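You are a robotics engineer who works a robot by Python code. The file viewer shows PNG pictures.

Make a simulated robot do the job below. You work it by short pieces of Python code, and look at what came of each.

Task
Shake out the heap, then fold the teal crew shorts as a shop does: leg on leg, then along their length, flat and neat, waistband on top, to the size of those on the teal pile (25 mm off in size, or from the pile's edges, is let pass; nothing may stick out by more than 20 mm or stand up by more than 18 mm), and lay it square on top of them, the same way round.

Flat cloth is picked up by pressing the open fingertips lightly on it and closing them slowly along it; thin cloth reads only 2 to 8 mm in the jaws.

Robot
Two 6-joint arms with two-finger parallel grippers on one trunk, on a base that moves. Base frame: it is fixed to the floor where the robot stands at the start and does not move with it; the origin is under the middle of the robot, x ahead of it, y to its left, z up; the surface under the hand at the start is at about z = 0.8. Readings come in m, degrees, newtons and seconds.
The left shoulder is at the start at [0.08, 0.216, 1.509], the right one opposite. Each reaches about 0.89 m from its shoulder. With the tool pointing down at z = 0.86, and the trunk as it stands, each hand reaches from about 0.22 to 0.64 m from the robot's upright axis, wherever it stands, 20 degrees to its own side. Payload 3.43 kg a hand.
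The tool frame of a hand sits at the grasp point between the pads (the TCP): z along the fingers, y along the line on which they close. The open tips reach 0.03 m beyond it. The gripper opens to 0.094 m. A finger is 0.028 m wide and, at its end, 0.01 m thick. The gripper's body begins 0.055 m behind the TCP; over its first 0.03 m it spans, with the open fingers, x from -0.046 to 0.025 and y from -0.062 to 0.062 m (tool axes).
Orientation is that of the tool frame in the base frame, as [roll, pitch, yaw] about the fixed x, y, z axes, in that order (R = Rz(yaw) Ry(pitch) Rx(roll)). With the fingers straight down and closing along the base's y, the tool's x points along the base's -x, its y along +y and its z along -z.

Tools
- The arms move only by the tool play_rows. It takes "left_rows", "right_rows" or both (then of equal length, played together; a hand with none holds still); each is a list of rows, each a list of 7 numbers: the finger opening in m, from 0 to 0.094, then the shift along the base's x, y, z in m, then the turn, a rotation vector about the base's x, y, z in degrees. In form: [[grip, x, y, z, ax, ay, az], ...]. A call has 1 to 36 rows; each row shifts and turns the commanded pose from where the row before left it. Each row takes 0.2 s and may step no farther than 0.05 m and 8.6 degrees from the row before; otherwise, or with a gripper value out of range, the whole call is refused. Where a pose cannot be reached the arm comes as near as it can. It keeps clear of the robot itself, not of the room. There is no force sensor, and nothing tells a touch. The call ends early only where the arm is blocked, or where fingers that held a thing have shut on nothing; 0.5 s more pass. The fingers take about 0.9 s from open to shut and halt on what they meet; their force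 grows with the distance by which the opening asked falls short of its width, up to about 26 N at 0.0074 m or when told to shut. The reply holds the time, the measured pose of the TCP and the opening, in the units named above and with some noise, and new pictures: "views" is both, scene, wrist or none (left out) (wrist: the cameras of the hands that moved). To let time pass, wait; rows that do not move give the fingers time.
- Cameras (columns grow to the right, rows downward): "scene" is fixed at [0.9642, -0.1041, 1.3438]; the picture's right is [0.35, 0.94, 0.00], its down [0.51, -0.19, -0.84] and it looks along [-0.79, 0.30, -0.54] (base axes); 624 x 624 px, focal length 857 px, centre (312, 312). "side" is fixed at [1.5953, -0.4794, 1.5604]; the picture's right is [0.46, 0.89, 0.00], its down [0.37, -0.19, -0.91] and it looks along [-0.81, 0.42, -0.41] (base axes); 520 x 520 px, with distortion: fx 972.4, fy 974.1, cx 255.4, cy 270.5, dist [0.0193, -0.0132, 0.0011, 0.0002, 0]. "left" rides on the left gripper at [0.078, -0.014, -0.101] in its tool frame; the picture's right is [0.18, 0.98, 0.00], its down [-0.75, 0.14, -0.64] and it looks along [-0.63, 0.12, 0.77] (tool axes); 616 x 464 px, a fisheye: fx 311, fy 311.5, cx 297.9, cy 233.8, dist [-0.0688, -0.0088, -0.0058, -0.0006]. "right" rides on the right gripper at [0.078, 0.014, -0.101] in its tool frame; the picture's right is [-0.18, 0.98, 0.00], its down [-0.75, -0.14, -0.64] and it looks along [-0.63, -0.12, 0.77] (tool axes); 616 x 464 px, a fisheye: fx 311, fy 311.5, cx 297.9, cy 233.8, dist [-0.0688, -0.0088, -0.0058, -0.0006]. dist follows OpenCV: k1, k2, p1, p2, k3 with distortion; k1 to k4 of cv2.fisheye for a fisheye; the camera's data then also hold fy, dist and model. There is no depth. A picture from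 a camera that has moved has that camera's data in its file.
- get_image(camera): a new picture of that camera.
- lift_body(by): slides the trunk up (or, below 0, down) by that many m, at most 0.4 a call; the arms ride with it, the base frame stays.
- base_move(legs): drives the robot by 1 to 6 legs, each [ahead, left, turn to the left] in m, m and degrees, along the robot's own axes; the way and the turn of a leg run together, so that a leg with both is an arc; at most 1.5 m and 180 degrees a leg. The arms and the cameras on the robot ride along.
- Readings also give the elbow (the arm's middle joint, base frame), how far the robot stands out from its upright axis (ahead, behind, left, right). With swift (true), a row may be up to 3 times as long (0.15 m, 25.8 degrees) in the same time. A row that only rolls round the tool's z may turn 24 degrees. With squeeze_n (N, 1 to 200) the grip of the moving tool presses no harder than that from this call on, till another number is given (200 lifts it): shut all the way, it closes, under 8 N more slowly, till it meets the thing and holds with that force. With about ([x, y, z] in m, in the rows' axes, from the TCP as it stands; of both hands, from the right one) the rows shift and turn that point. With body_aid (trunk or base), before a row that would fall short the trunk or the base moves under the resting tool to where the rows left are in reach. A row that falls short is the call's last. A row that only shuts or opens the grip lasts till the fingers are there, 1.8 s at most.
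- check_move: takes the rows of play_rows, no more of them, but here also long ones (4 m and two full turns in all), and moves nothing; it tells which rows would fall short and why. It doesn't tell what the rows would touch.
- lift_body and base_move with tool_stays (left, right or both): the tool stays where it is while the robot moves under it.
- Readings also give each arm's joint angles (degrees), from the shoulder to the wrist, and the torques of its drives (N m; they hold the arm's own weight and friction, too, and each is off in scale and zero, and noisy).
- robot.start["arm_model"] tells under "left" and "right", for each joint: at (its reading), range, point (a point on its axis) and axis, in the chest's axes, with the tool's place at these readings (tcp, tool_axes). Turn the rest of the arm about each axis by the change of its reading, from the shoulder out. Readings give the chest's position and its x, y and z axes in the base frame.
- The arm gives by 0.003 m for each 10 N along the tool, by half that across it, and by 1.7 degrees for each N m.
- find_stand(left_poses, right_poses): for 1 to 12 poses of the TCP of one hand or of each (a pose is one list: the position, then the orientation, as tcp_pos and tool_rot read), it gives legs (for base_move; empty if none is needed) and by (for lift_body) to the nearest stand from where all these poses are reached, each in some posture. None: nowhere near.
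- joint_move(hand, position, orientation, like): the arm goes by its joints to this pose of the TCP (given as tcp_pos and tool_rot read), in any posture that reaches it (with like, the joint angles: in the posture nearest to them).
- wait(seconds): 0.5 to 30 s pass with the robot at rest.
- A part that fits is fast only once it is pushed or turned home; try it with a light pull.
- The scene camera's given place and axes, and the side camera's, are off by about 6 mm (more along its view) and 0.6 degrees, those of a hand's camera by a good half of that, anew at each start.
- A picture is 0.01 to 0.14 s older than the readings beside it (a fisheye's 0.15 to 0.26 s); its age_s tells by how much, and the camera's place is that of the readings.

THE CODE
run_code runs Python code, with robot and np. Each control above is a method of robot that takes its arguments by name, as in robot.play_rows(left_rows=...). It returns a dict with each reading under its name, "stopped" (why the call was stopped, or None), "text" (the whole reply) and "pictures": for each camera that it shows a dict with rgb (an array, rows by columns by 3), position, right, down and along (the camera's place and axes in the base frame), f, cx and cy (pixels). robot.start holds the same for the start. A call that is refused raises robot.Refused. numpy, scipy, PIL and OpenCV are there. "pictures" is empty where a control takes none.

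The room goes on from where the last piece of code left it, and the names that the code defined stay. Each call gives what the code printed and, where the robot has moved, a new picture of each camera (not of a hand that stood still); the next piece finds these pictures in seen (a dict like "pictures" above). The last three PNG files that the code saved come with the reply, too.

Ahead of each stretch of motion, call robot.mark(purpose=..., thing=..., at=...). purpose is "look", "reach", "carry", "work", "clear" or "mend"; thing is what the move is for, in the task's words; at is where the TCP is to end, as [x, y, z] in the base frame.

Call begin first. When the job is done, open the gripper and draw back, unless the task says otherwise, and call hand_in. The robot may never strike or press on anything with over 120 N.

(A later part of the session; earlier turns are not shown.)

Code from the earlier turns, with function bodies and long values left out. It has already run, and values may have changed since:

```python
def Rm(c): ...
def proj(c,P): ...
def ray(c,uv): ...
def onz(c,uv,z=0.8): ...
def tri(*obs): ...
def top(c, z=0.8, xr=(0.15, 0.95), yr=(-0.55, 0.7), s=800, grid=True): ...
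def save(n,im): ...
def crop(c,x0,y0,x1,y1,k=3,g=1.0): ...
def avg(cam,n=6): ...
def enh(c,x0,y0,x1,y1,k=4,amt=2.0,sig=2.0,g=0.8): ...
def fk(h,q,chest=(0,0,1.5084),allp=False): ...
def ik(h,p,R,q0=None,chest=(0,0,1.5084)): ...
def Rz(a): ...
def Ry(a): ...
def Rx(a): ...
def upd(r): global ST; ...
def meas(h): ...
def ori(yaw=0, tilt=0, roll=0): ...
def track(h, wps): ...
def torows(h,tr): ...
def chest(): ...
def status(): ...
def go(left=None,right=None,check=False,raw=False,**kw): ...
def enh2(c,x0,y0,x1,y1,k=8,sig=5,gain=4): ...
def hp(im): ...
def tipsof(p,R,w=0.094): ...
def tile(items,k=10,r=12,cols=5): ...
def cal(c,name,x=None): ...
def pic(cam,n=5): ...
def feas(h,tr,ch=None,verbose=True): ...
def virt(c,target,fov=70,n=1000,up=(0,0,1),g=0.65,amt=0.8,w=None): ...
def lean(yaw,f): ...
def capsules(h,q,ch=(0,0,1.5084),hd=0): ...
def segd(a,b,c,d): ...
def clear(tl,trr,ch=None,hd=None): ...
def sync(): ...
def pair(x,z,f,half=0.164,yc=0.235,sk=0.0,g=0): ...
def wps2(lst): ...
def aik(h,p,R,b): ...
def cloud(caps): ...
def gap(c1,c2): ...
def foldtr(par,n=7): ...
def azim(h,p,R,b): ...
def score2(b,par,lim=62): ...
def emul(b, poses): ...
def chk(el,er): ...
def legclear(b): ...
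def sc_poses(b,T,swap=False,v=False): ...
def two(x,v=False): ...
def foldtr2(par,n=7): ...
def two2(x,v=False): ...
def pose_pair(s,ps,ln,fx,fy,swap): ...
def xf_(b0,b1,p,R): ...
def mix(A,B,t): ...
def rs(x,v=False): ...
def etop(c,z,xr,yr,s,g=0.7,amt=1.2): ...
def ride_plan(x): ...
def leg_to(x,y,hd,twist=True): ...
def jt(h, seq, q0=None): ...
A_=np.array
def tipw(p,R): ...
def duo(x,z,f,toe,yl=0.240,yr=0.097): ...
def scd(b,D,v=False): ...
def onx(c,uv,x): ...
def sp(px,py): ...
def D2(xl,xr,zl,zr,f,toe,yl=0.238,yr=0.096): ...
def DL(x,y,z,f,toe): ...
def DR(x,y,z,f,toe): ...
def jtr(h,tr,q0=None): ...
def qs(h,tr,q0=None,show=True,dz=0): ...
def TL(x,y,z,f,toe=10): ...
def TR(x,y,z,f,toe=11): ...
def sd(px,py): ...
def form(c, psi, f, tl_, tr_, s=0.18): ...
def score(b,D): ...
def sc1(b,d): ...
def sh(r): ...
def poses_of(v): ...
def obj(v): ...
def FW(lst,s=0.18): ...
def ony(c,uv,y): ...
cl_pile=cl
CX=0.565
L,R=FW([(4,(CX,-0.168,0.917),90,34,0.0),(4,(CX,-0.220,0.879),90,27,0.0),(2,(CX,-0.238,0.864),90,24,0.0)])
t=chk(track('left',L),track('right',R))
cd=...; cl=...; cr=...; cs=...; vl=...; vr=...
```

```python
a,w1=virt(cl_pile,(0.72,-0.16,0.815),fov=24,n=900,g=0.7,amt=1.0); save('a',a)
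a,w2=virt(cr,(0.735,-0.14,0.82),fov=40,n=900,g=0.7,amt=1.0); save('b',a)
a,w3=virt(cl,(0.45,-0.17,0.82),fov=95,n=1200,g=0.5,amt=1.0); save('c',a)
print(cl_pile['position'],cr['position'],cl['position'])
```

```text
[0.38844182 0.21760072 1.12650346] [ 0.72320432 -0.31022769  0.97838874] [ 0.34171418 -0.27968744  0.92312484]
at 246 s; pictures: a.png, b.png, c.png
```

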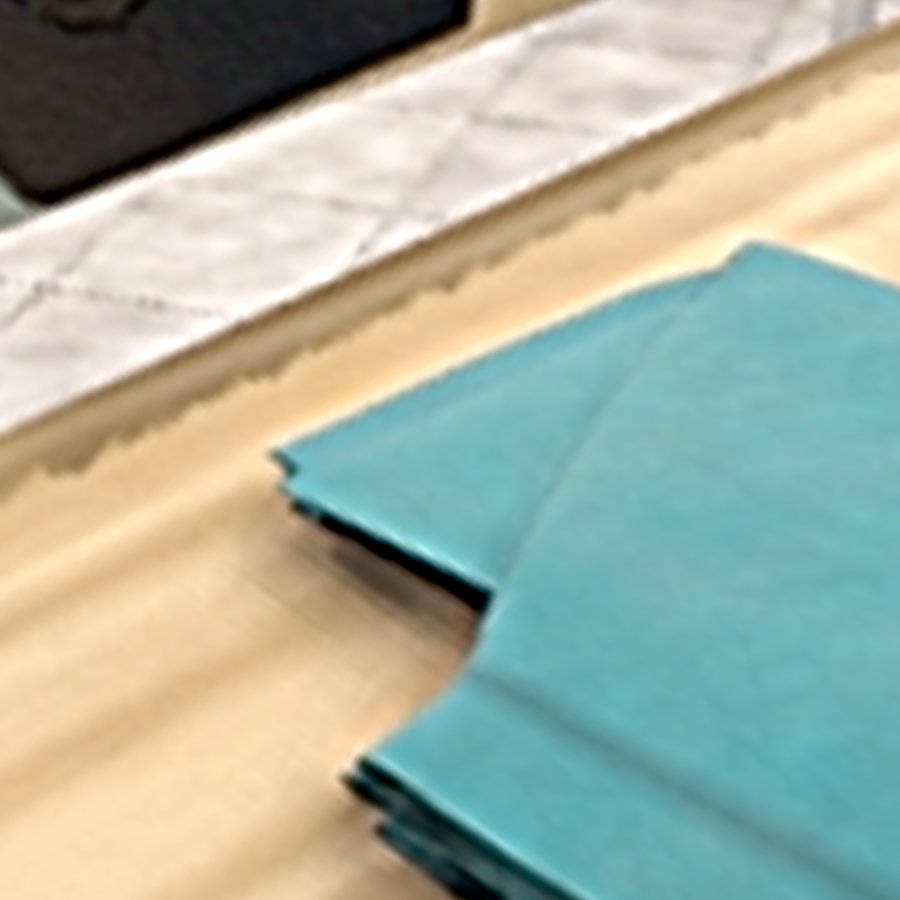

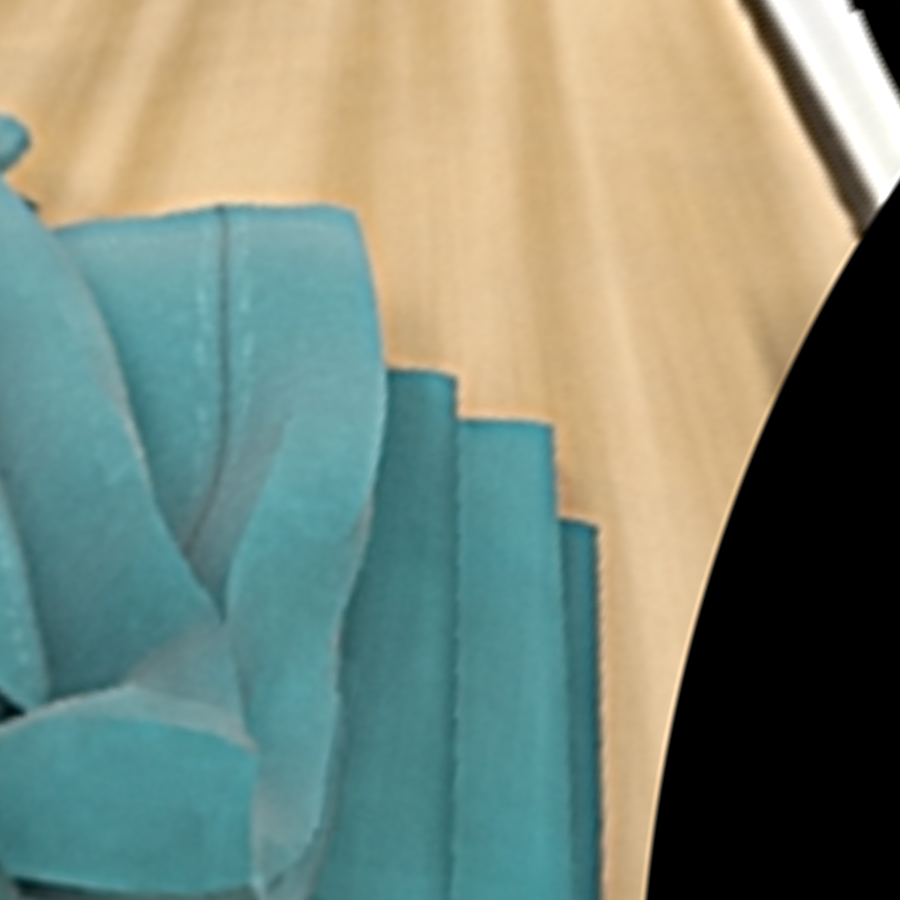

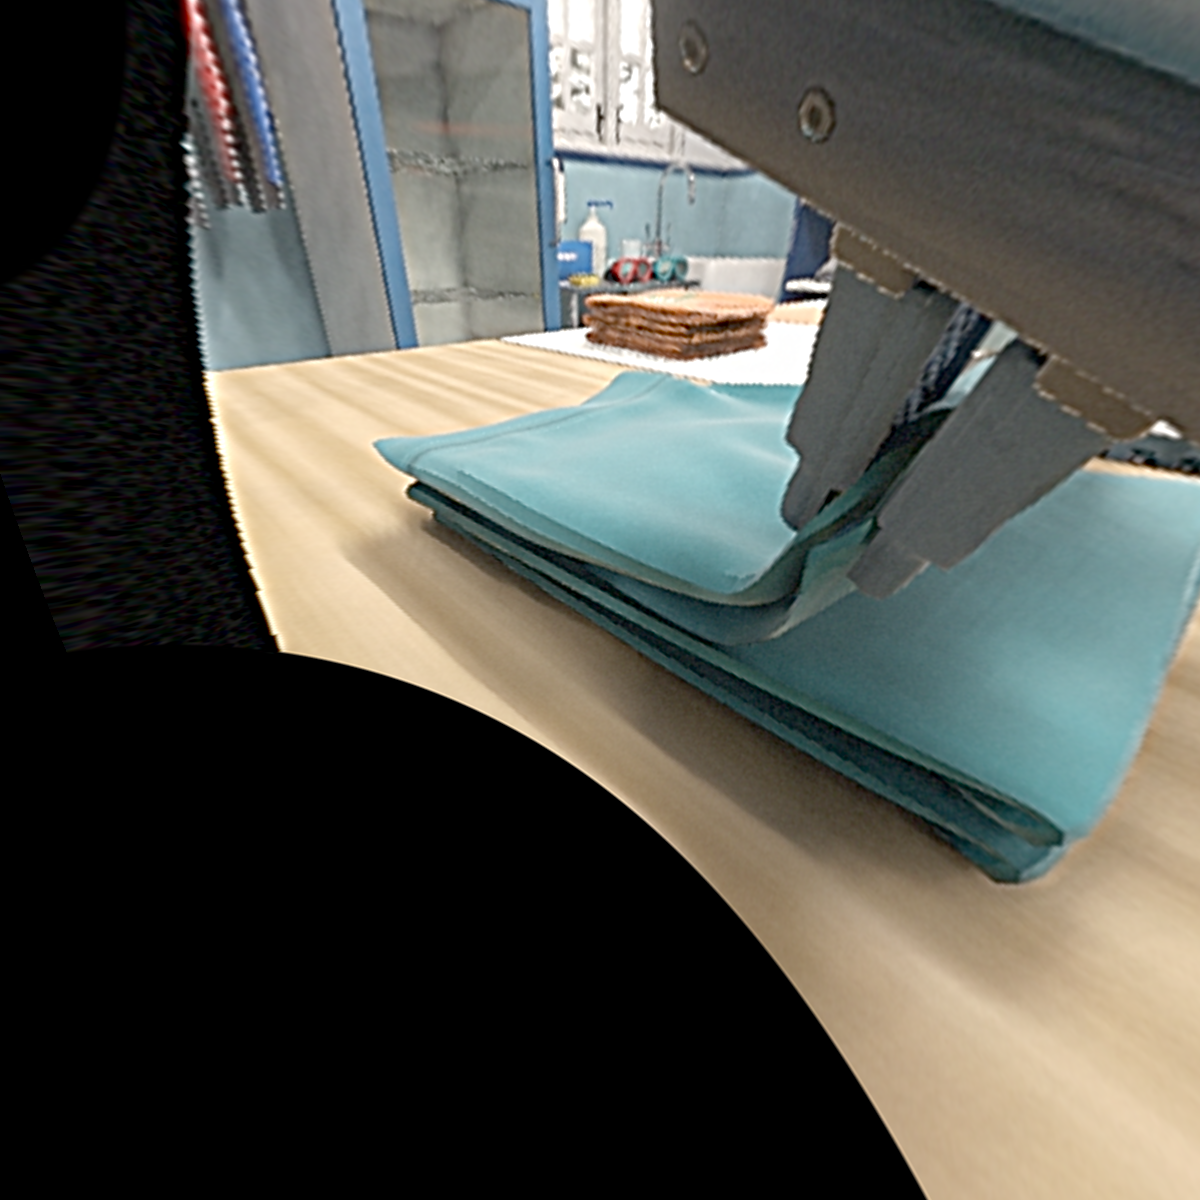

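```python
print('leg A',tri((w1,(283,487)),(w2,(457,376))))
print('leg B',tri((w1,(272,455)),(w2,(553,425))))
print('lower',tri((w1,(293,508)),(w2,(598,524))))
print('fold far',tri((w1,(752,241)),(vr,(487,875))))
print('my hem corner',tri((w2,(355,210)),(cd,(130+535/6-0.42,340+850/6-0.42))))
print('my seam at hem',tri((w2,(221,207)),(cd,(130+492/6-0.42,340+767/6-0.42))))
print('pile near edge', [np.round(onz(w3,uv,0.821),4) for uv in [(410,487),(740,660),(960,775),(1062,835)]])
print('lower near edge', [np.round(onz(w3,uv,0.806),4) for uv in [(435,518),(740,705),(1000,872)]])
```

```text
leg A (array([ 0.73870959, -0.11375214,  0.81675608]), [0.0005880752170179947, 0.0005880752170181326])
leg B (array([ 0.75681439, -0.12688498,  0.813538  ]), [0.00026898673395108706, 0.00026898673395096216])
lower (array([ 0.76344317, -0.13629354,  0.79078781]), [0.003411228619618115, 0.0034112286196180674])
fold far (array([ 0.72160296, -0.31235602,  0.82289576]), [0.0015546242329220557, 0.0015546242329221587])
my hem corner (array([ 0.71780122, -0.07515471,  0.83488157]), [0.002033023591826884, 0.0020330235918267804])
my seam at hem (array([ 0.68832178, -0.07101975,  0.83447704]), [0.002190114833382542, 0.0021901148333826107])
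pile near edge [array([ 0.4526, -0.037 ,  0.821 ]), array([ 0.4558, -0.2214,  0.821 ]), array([ 0.4569, -0.279 ,  0.821 ]), array([ 0.4554, -0.2985,  0.821 ])]
lower near edge [array([ 0.4579, -0.0462,  0.806 ]), array([ 0.4549, -0.2245,  0.806 ]), array([ 0.4517, -0.2937,  0.806 ])]
at 246 s; pictures: none, as the robot has not moved
```

```python
L,R=FW([(4,(0.579,-0.251,0.861),90,23,0.0)])
L2,R2=FW([(4,(0.577,-0.30,0.868),90,6,0.08),(3,(0.577,-0.305,0.92),90,2,0.08)])
t=chk(track('left',L+L2),track('right',R+R2)); print(t)
if 'every row' in t:
    go(left=L,right=R)
    cl=pic('left',4); cr=pic('right',4); cs=pic('scene',4); cd=pic('side',4)
    a,vl=virt(cl,(0.48,-0.19,0.835),fov=100,n=1000,g=0.5,amt=1.0); save('a',a)
    save('b',etop(cr,0.835,(0.55,0.82),(-0.36,0.02),2500))
    save('c',etop(cs,0.842,(0.38,0.66),(-0.22,0.06),3000))
```

```text
every row is in reach
left pos [ 0.4735 -0.2597  0.8833] rot [153.3, 28.8, 166.2] grip 0.0118 err mm [ 0.4  1.2 -1.1] q [-48.5, 25.7, 0.0, 65.9, -31.1, -67.8, 16.7]
right pos [ 0.667  -0.2623  0.8879] rot [-156.9, -3.5, -1.4] grip 0.0129 err mm [ 0.1  0.4 -0.6] q [10.7, 43.2, 0.0, 41.2, 21.1, -73.5, -163.4]
t 247.6 chest [-0.0771, -0.3997, 1.3832] base [-0.0804, -0.3981, 30.8]
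at 248 s; pictures: scene, right, left, side, a.png, b.png, c.png
```

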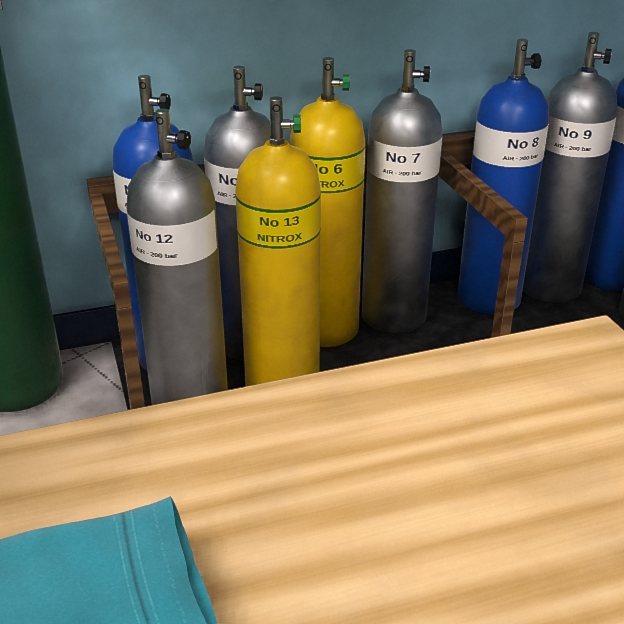

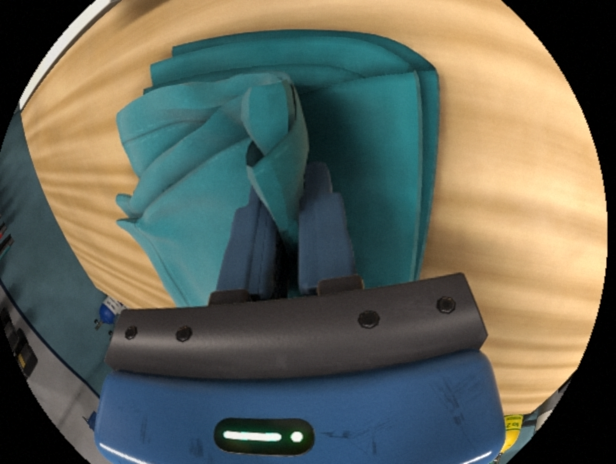

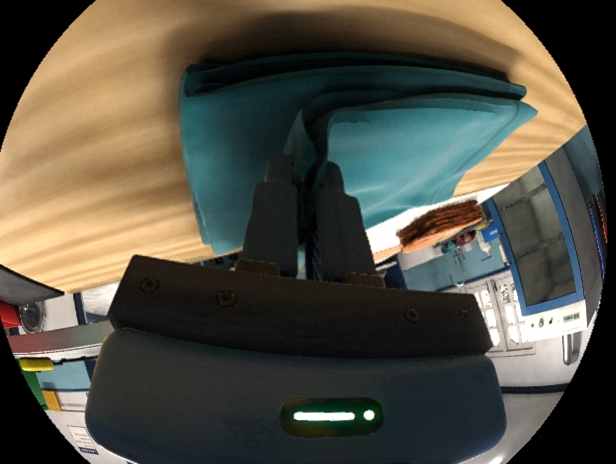

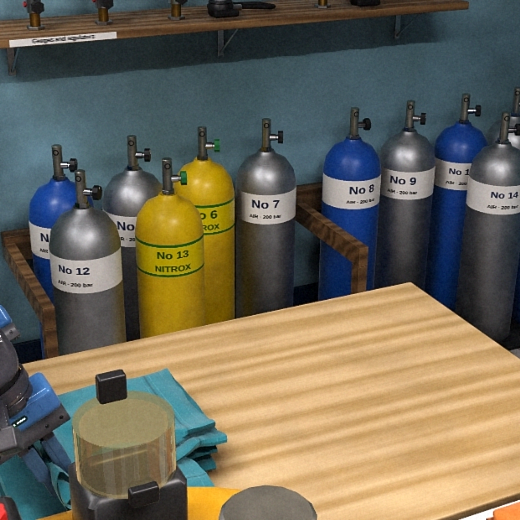

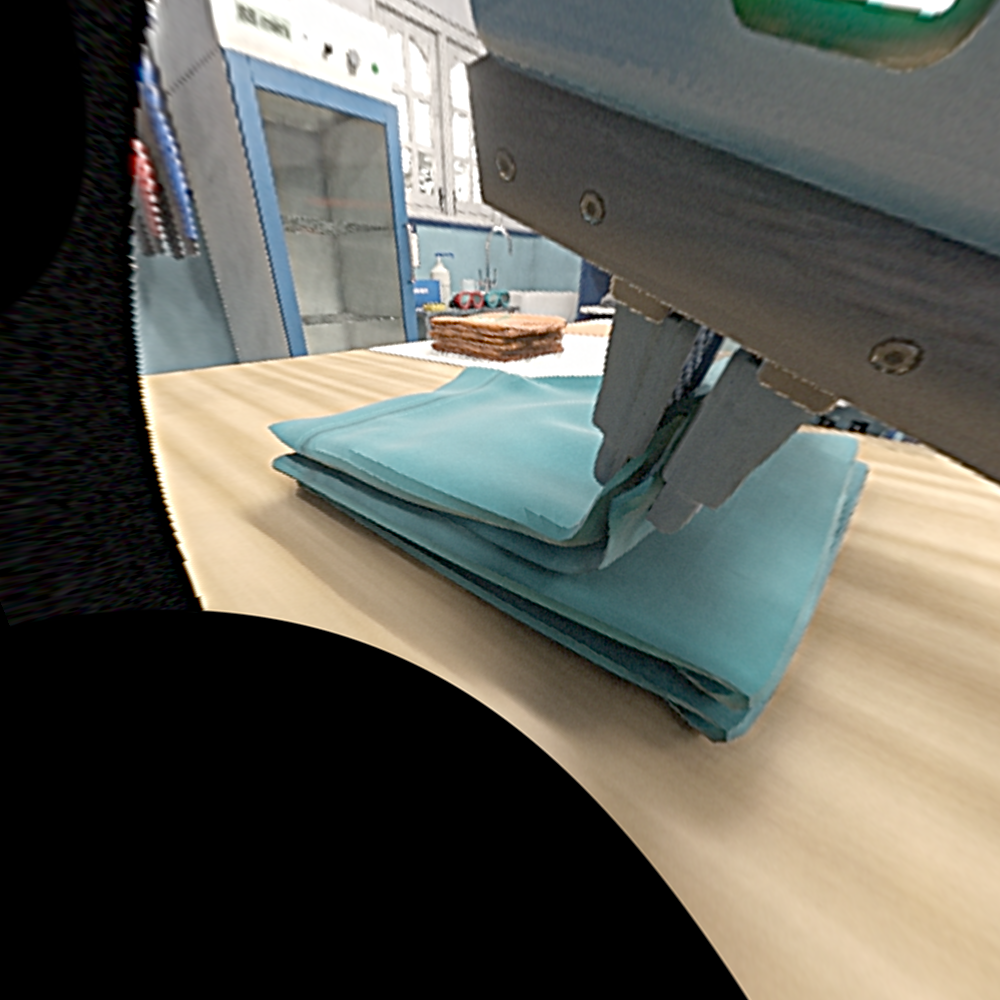

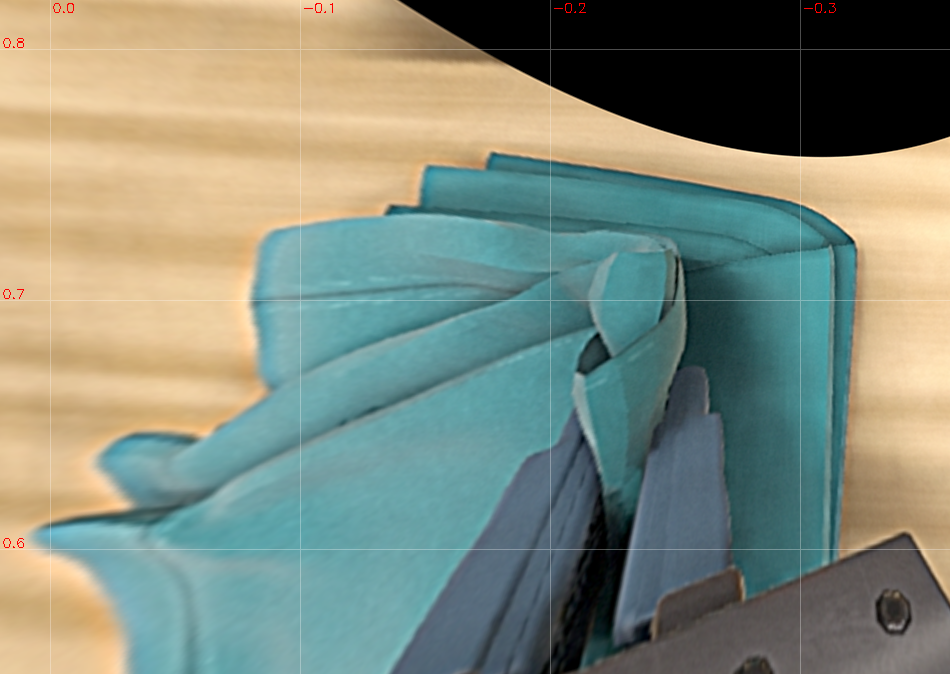

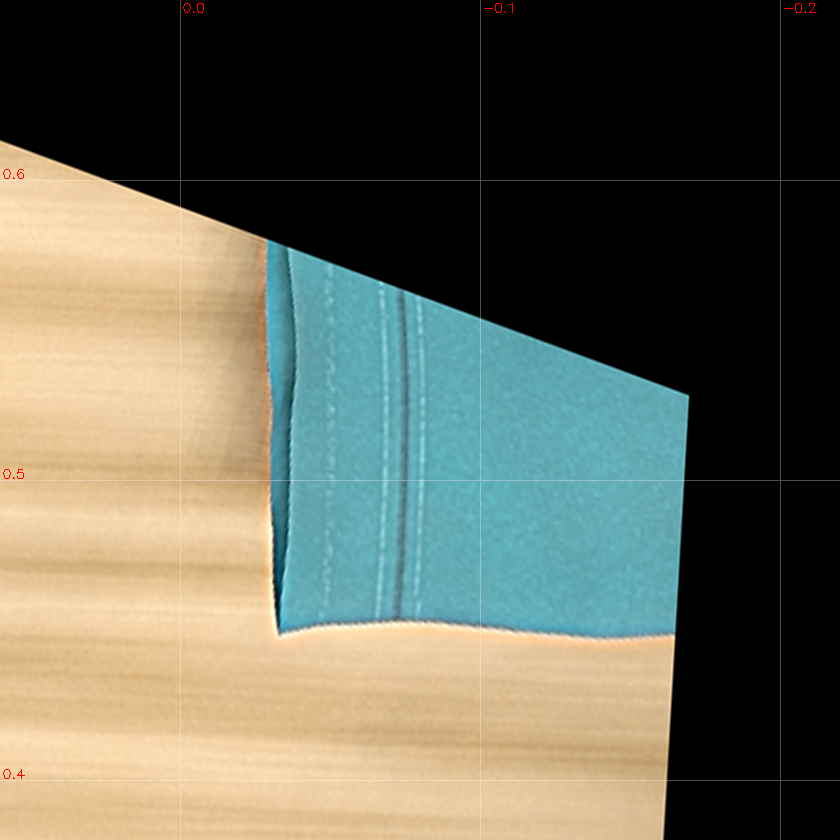

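```python
a,w2=virt(cr,(0.68,-0.08,0.835),fov=45,n=1000,g=0.7,amt=1.0); save('a',a)
save('b',enh(cd,130,340,260,500,6,1.5,2.0,0.8))
print('waist near',tri((vl,(270,427)),(cs,(171,497))))
```

```text
waist near (array([ 0.45423693, -0.0338133 ,  0.84327551]), [0.002192326605254244, 0.002192326605254409])
at 248 s; pictures: a.png, b.png
```

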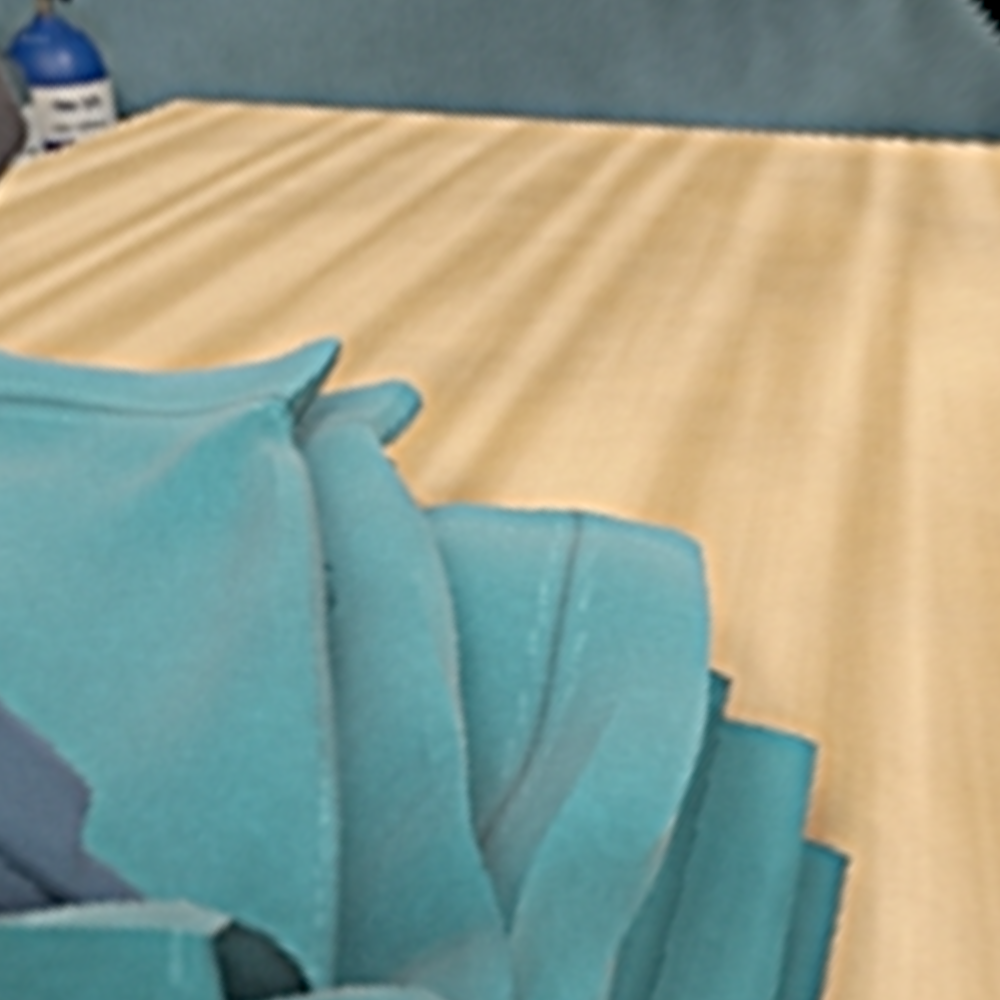

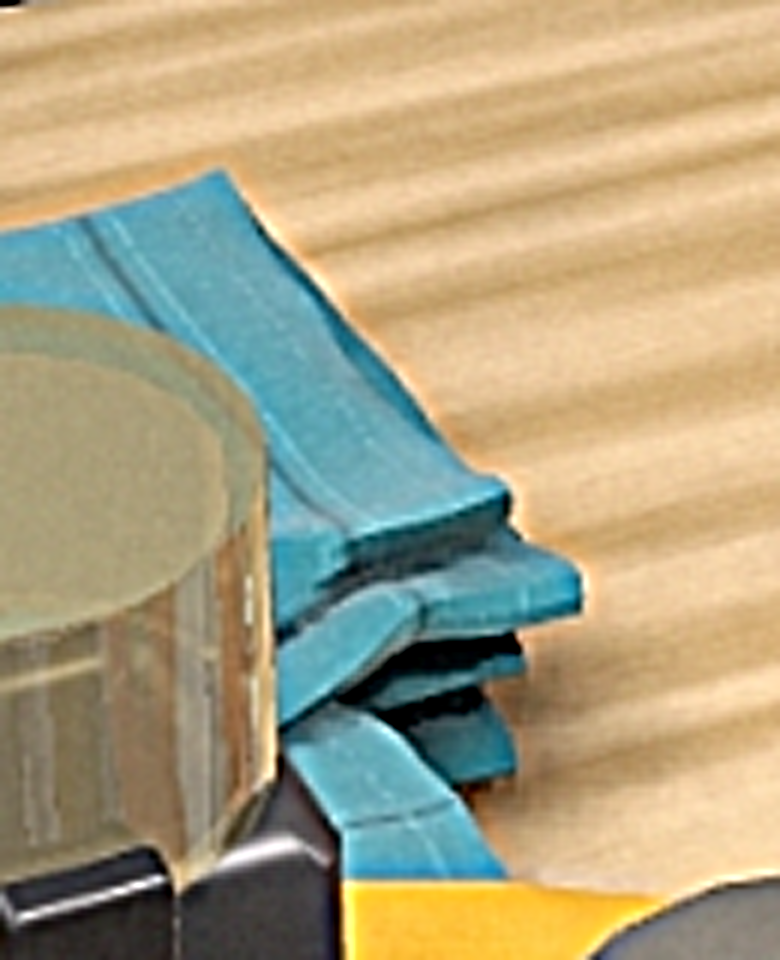

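```python
def s6(px,py): return (130+px/6-0.42,340+py/6-0.42)
print('waist top far',tri((w2,(334,339)),(cd,s6(502,481))))
print('waist low far',tri((w2,(413,392)),(cd,s6(580,580))))
print('waist seam top',tri((w2,(288,402)),(cd,s6(349,538))))
print('hem seam',tri((w2,(578,513)),(cd,s6(456,801))))
print('hem corner',onz(w2,(700,545),0.836), 'edge',onz(w2,(710,660),0.836),onz(w2,(668,830),0.84))
print('pile waist far',onz(cd,s6(523,660),0.821),onz(cd,s6(515,765),0.806))
print('pile legA',onz(w2,(730,680),0.817),'legB',onz(w2,(817,745),0.8135))
```

```text
waist top far (array([ 0.62272213, -0.03716793,  0.85560342]), [0.002248559164405032, 0.0022485591644049474])
waist low far (array([ 0.64127259, -0.02770537,  0.83813912]), [0.0024356062898892856, 0.002435606289889345])
waist seam top (array([ 0.62482928, -0.07438086,  0.85384317]), [0.0020265477266318615, 0.0020265477266317713])
hem seam (array([ 0.69870866, -0.08366822,  0.83775893]), [0.0015688139568726292, 0.0015688139568725758])
hem corner [ 0.72792864 -0.09091245  0.836     ] edge [ 0.73374796 -0.13236894  0.836     ] [ 0.73141288 -0.18261124  0.84      ]
pile waist far [ 0.63629837 -0.03934163  0.821     ] [ 0.65104838 -0.04839922  0.806     ]
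pile legA [ 0.73781587 -0.11260751  0.817     ] legB [ 0.7563079  -0.12506883  0.8135    ]
at 248 s; pictures: none, as the robot has not moved
```

```python
L,R=FW([(3,(0.579,-0.2545,0.860),87.8,22,0.0)])
L2,R2=FW([(1,(0.579,-0.257,0.860),87.8,21,0.022),(5,(0.577,-0.302,0.869),87.8,7,0.08),(3,(0.572,-0.312,0.925),87.8,3,0.08)])
t=chk(track('left',L+L2),track('right',R+R2)); print(t)
print(clear(track('left',L+L2),track('right',R+R2)))
if 'every row' in t:
    go(left=L,right=R)
    robot.mark(purpose='clear',thing='folded teal crew shorts on the teal pile',at=[0.572,-0.312,0.955])
    go(left=L2,right=R2)
    cl=pic('left',4); cr=pic('right',4); cs=pic('scene',4); cd=pic('side',4)
    a,vl=virt(cl,(0.50,-0.22,0.835),fov=95,n=1000,g=0.5,amt=1.0); save('a',a)
    a,vr=virt(cr,(0.66,-0.2,0.835),fov=90,n=1000,g=0.6,amt=1.0); save('b',a)
    save('c',etop(cr,0.84,(0.40,0.80),(-0.38,0.02),2400))
```

```text
every row is in reach
[0.04 0.04 0.05 0.05 0.05 0.04 0.04 0.04 0.03 0.03 0.02 0.02]
left pos [ 0.4727 -0.259   0.8831] rot [154.3, 29.1, 164.8] grip 0.0118 err mm [-0.1  1.  -0.5] q [-47.9, 24.7, 0.0, 67.5, -29.1, -66.9, 14.2]
right pos [ 0.666  -0.2677  0.8876] rot [-158.1, -3.4, -3.7] grip 0.0129 err mm [-0.4  1.4 -0.1] q [10.7, 41.9, 0.0, 43.8, 19.4, -74.3, -160.2]
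t 248.5 chest [-0.0773, -0.3996, 1.3832] base [-0.0805, -0.3981, 30.8]
left pos [ 0.466  -0.3087  0.9487] rot [176.2, 31.6, 175.8] grip 0.0802 err mm [-0.1  0.6 -1.7] q [-47.2, 24.2, 0.0, 82.5, -10.4, -76.5, 13.0]
right pos [ 0.6596 -0.3161  0.9541] rot [-177.0, -4.0, -2.4] grip 0.0802 err mm [-0.2  0.8 -0.8] q [8.9, 41.0, 0.0, 60.0, 1.0, -96.1, -155.6]
t 250.9 chest [-0.0768, -0.3998, 1.3831] base [-0.0805, -0.3981, 30.8]
at 251 s; pictures: scene, right, left, side, a.png, b.png, c.png
```

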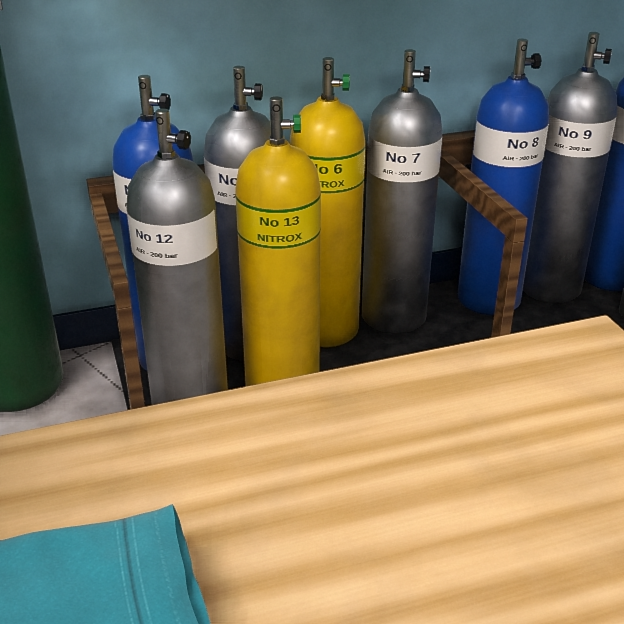

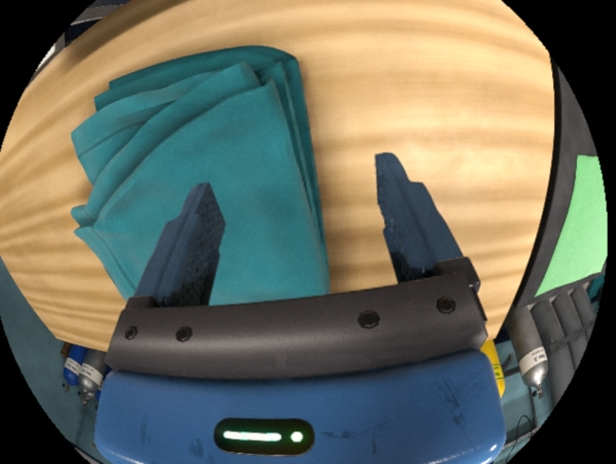

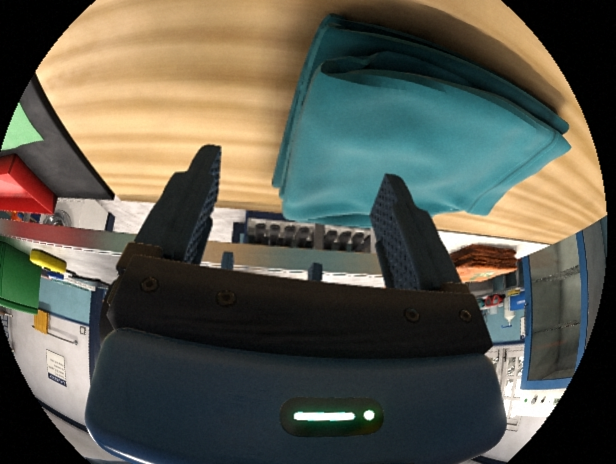

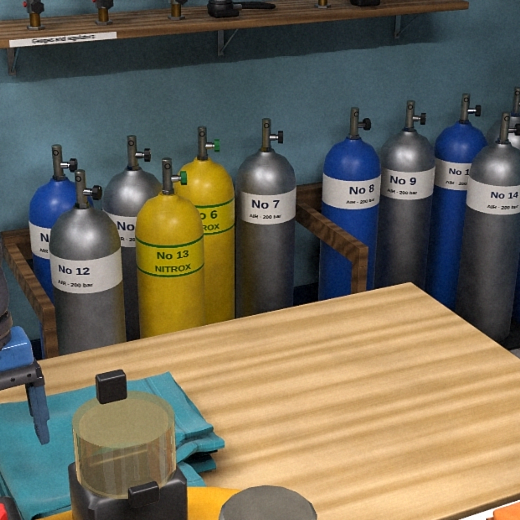

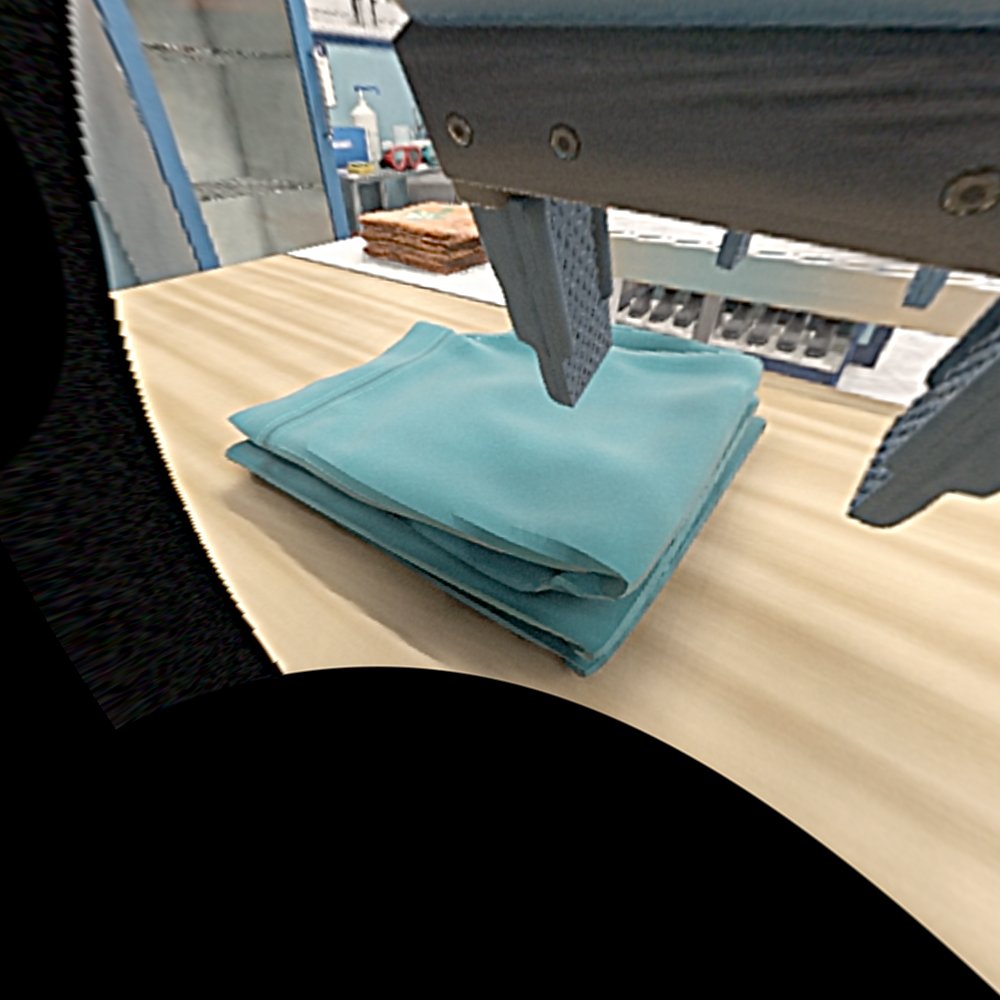

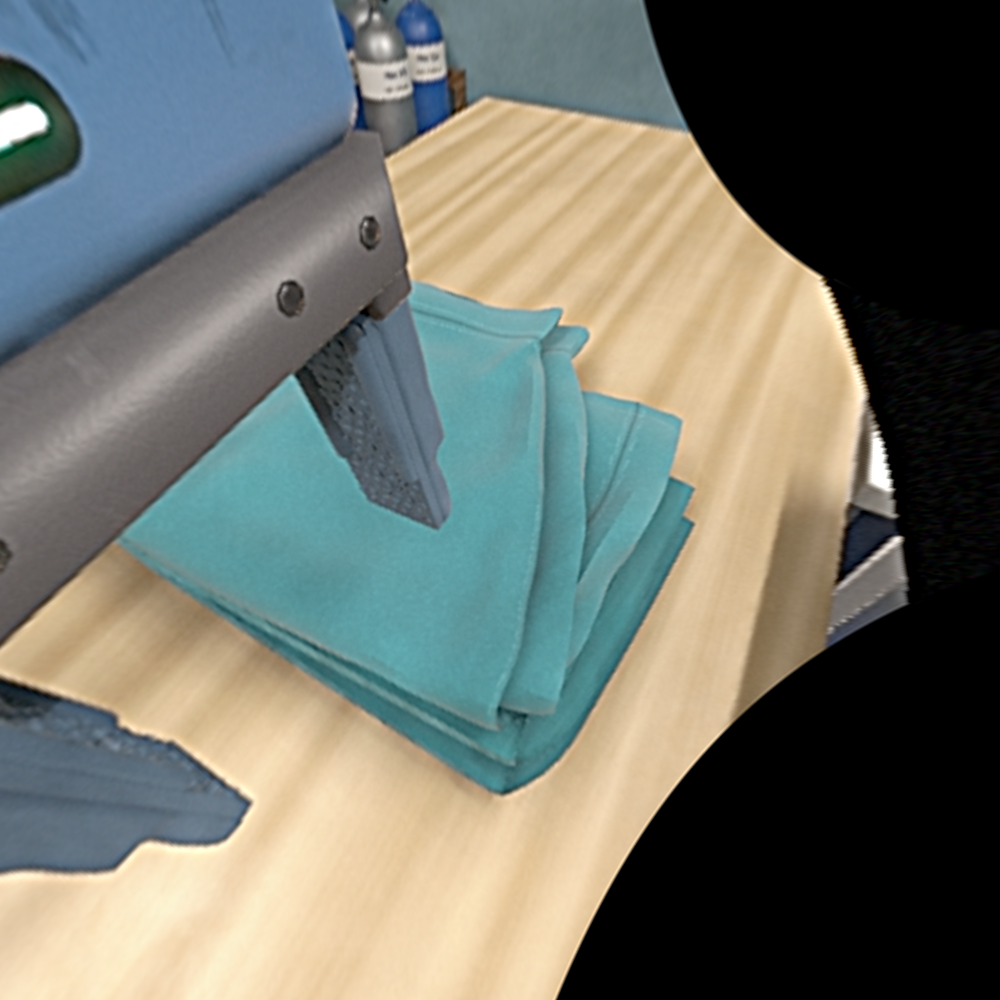

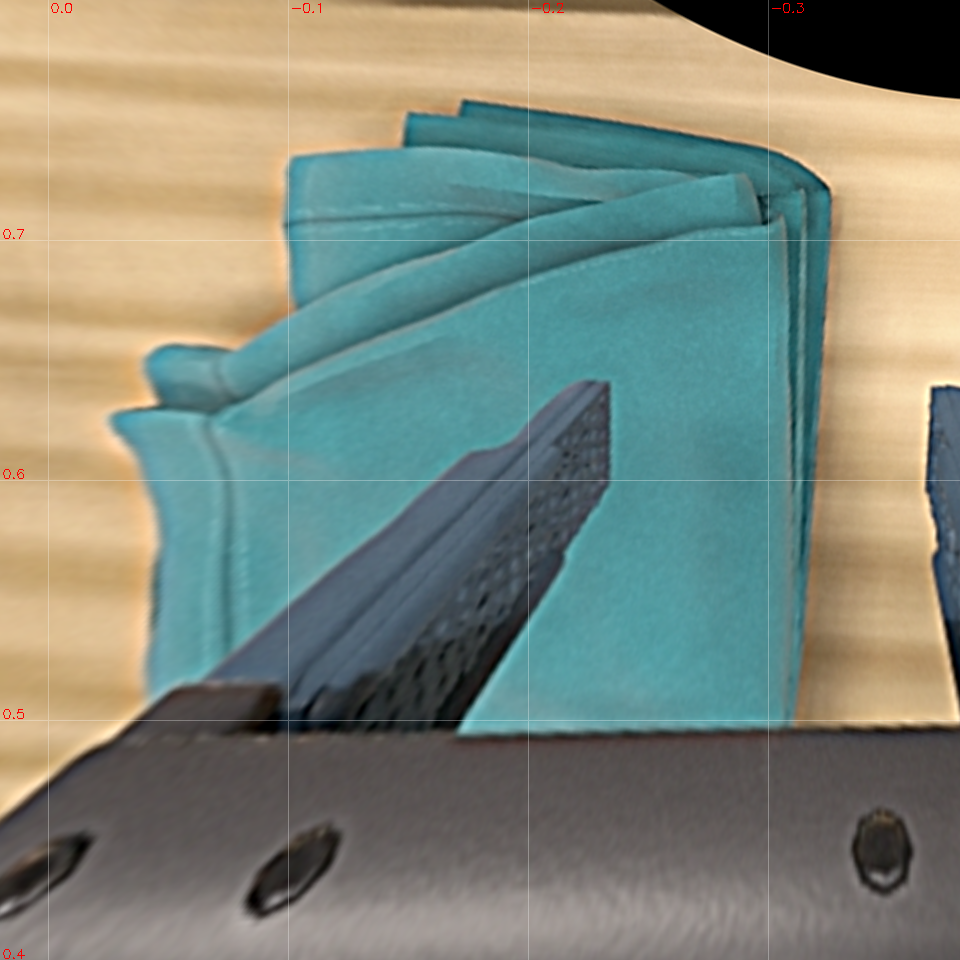

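```python
a,u1=virt(cl,(0.47,-0.27,0.835),fov=40,n=1000,g=0.55,amt=1.0); save('a',a)
a,u2=virt(cl,(0.66,-0.2,0.85),fov=50,n=1000,g=0.7,amt=1.0); save('b',a)
save('c',enh(cd,0,350,250,520,5,1.5,2.0,0.8))
print(cl['position'],cr['position'])
print('waist near',tri((vl,(228,418)),(cs,(173,505))))
print('waist far top',tri((vl,(417,321)),(vr,(561,309))))
print('waist seam far top',tri((vl,(451,330)),(vr,(538,341))))
print('nose far outer',tri((vl,(760,385)),(vr,(499,724))))
```

```text
[ 0.34810171 -0.32156345  0.99383788] [ 0.72955082 -0.34424737  1.05621243]
waist near (array([ 0.46252489, -0.03430868,  0.84272785]), [0.002028795411077663, 0.0020287954110777668])
waist far top (array([ 0.63316061, -0.04726238,  0.85432546]), [0.0004219415302845302, 0.0004219415302844702])
waist seam far top (array([ 0.632284  , -0.08499488,  0.85411034]), [0.0013397009635524783, 0.0013397009635523981])
nose far outer (array([ 0.70939325, -0.30600695,  0.83818374]), [0.0024602853590337684, 0.0024602853590338565])
at 251 s; pictures: a.png, b.png, c.png
```

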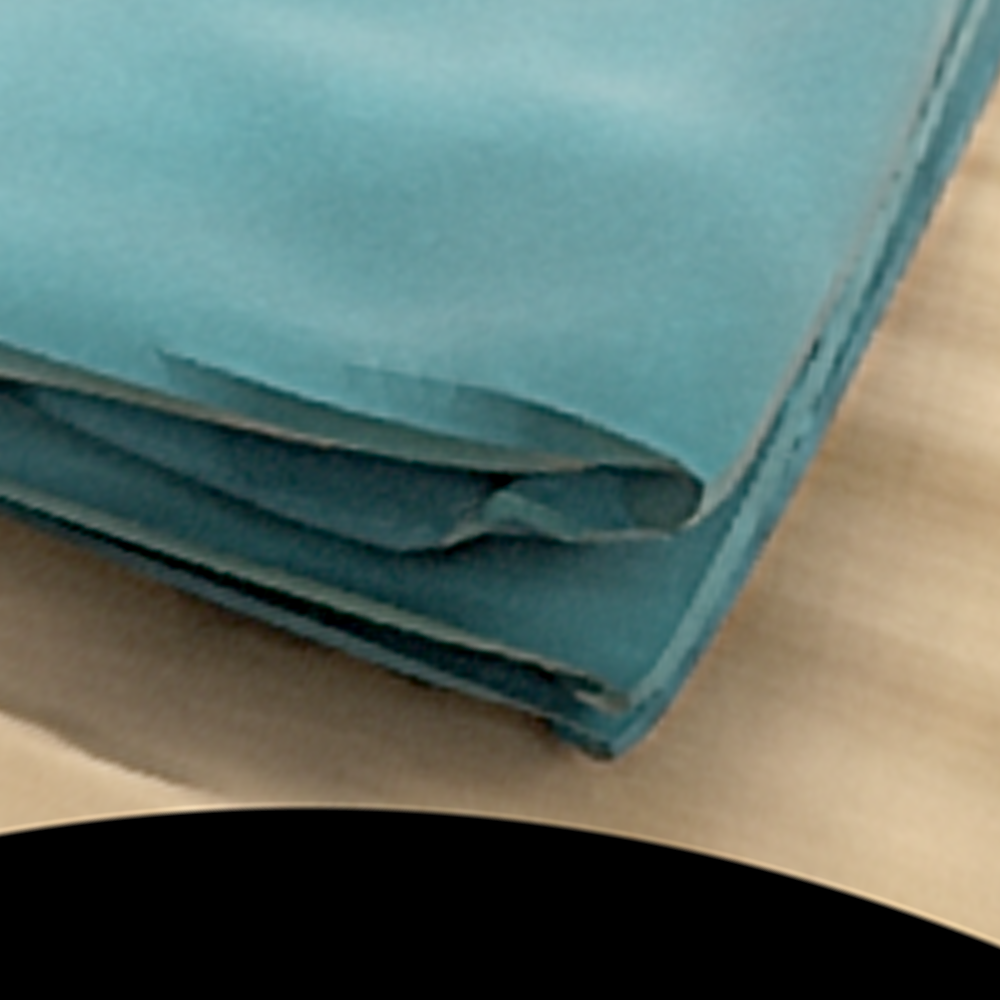

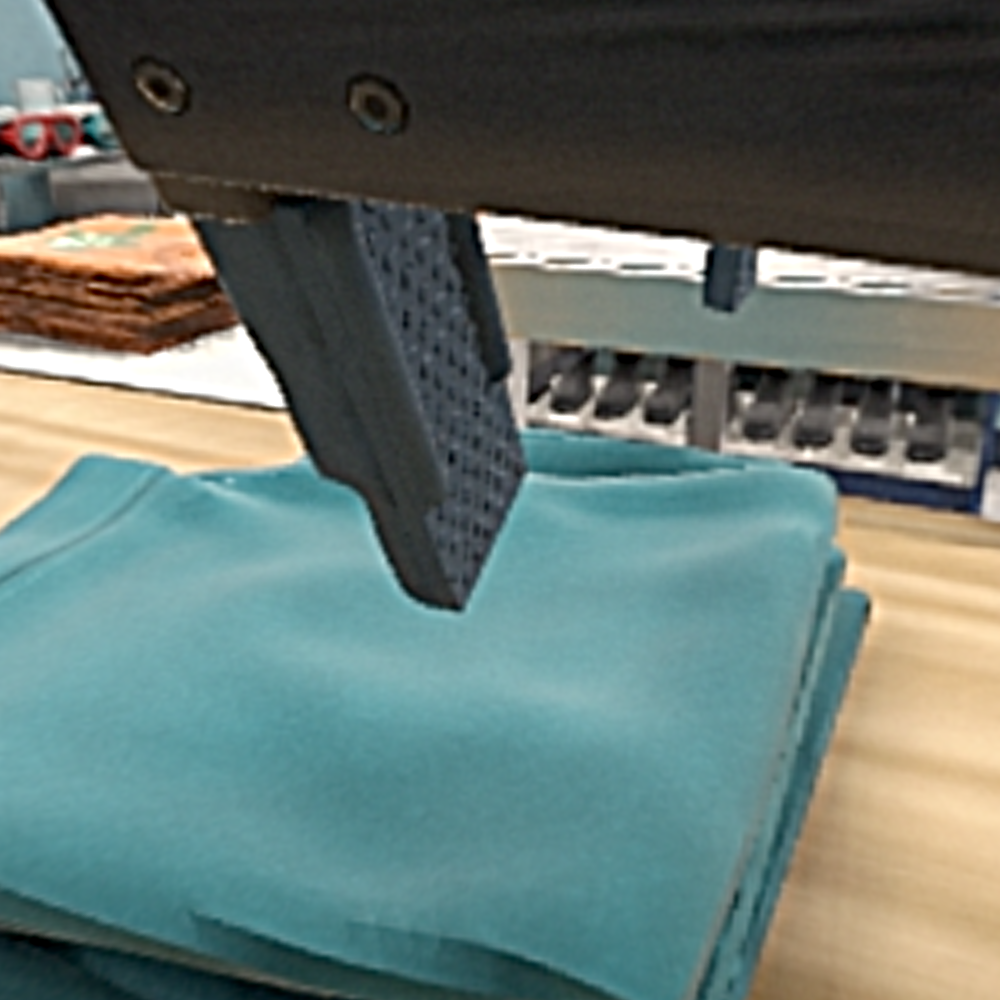

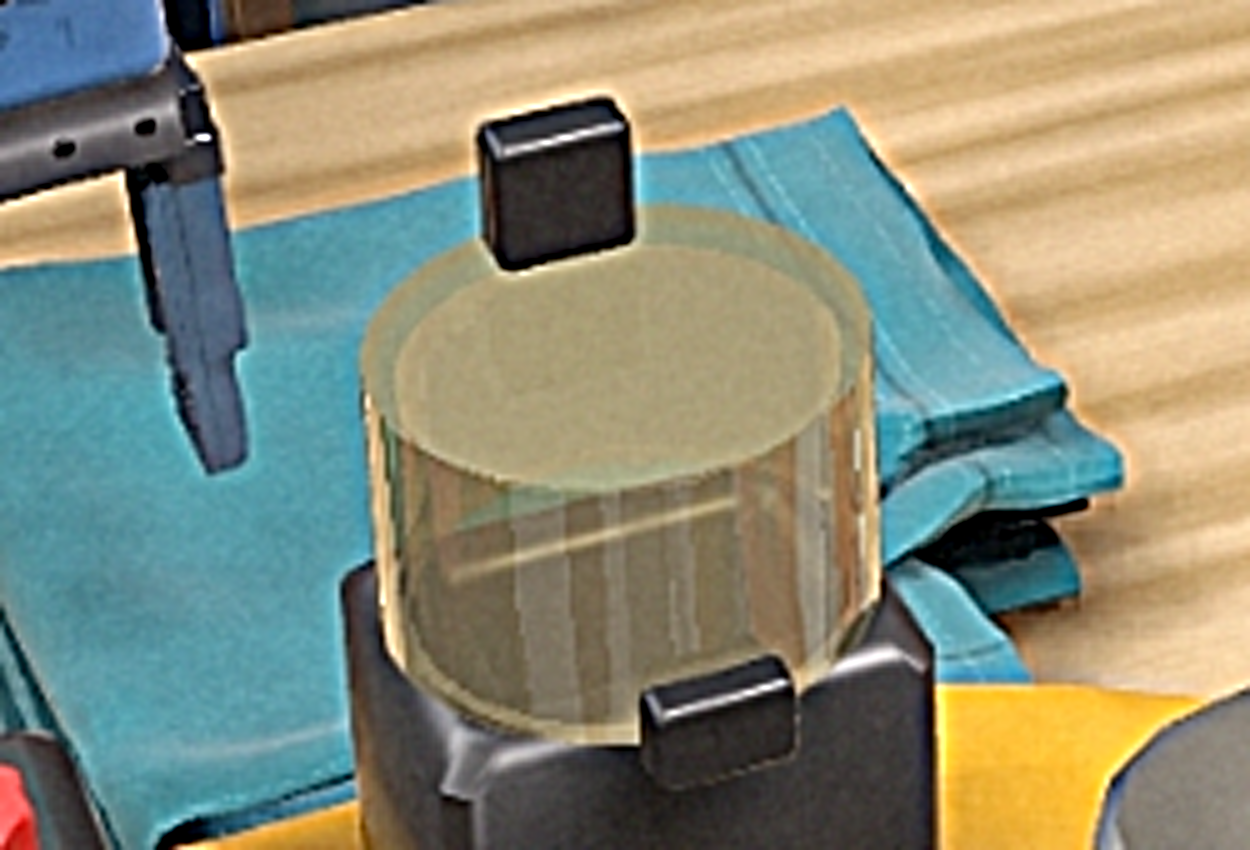

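```python
import cv2
def tdpt(c,px,py,z,z0=0.84,x1=0.80,y1=0.02,s=2400):
    p=A_([x1-py/s,y1-px/s,z0]); o=np.array(c['position']); return o+(p-o)*(z-o[2])/(z0-o[2])
edge1=[(220,428),(300,380),(400,330),(500,287),(600,256),(700,234),(775,226)]
edge2=[(230,360),(300,317),(400,277),(500,238),(600,208),(700,187),(742,180)]
img,u2=virt(cl,(0.69,-0.19,0.85),fov=42,n=1200,g=0.7,amt=1.2)
im=np.ascontiguousarray(img).copy()
for E,col in [(edge1,(255,0,0)),(edge2,(255,255,0))]:
    for z in [0.84,0.85,0.86,0.87]:
        for px,py in E:
            uv=np.ravel(proj(u2,tdpt(cr,px,py,z))); cv2.circle(im,(int(uv[0]),int(uv[1])),2 if z!=0.85 else 4,col,-1)
save('a',im[380:800])
# nose line seen from the right camera, checked in the side camera and left camera
img,u3=virt(cr,(0.62,-0.29,0.835),fov=70,n=1000,g=0.7,amt=1.2); save('b',img)
```

```text
at 251 s; pictures: a.png, b.png
```

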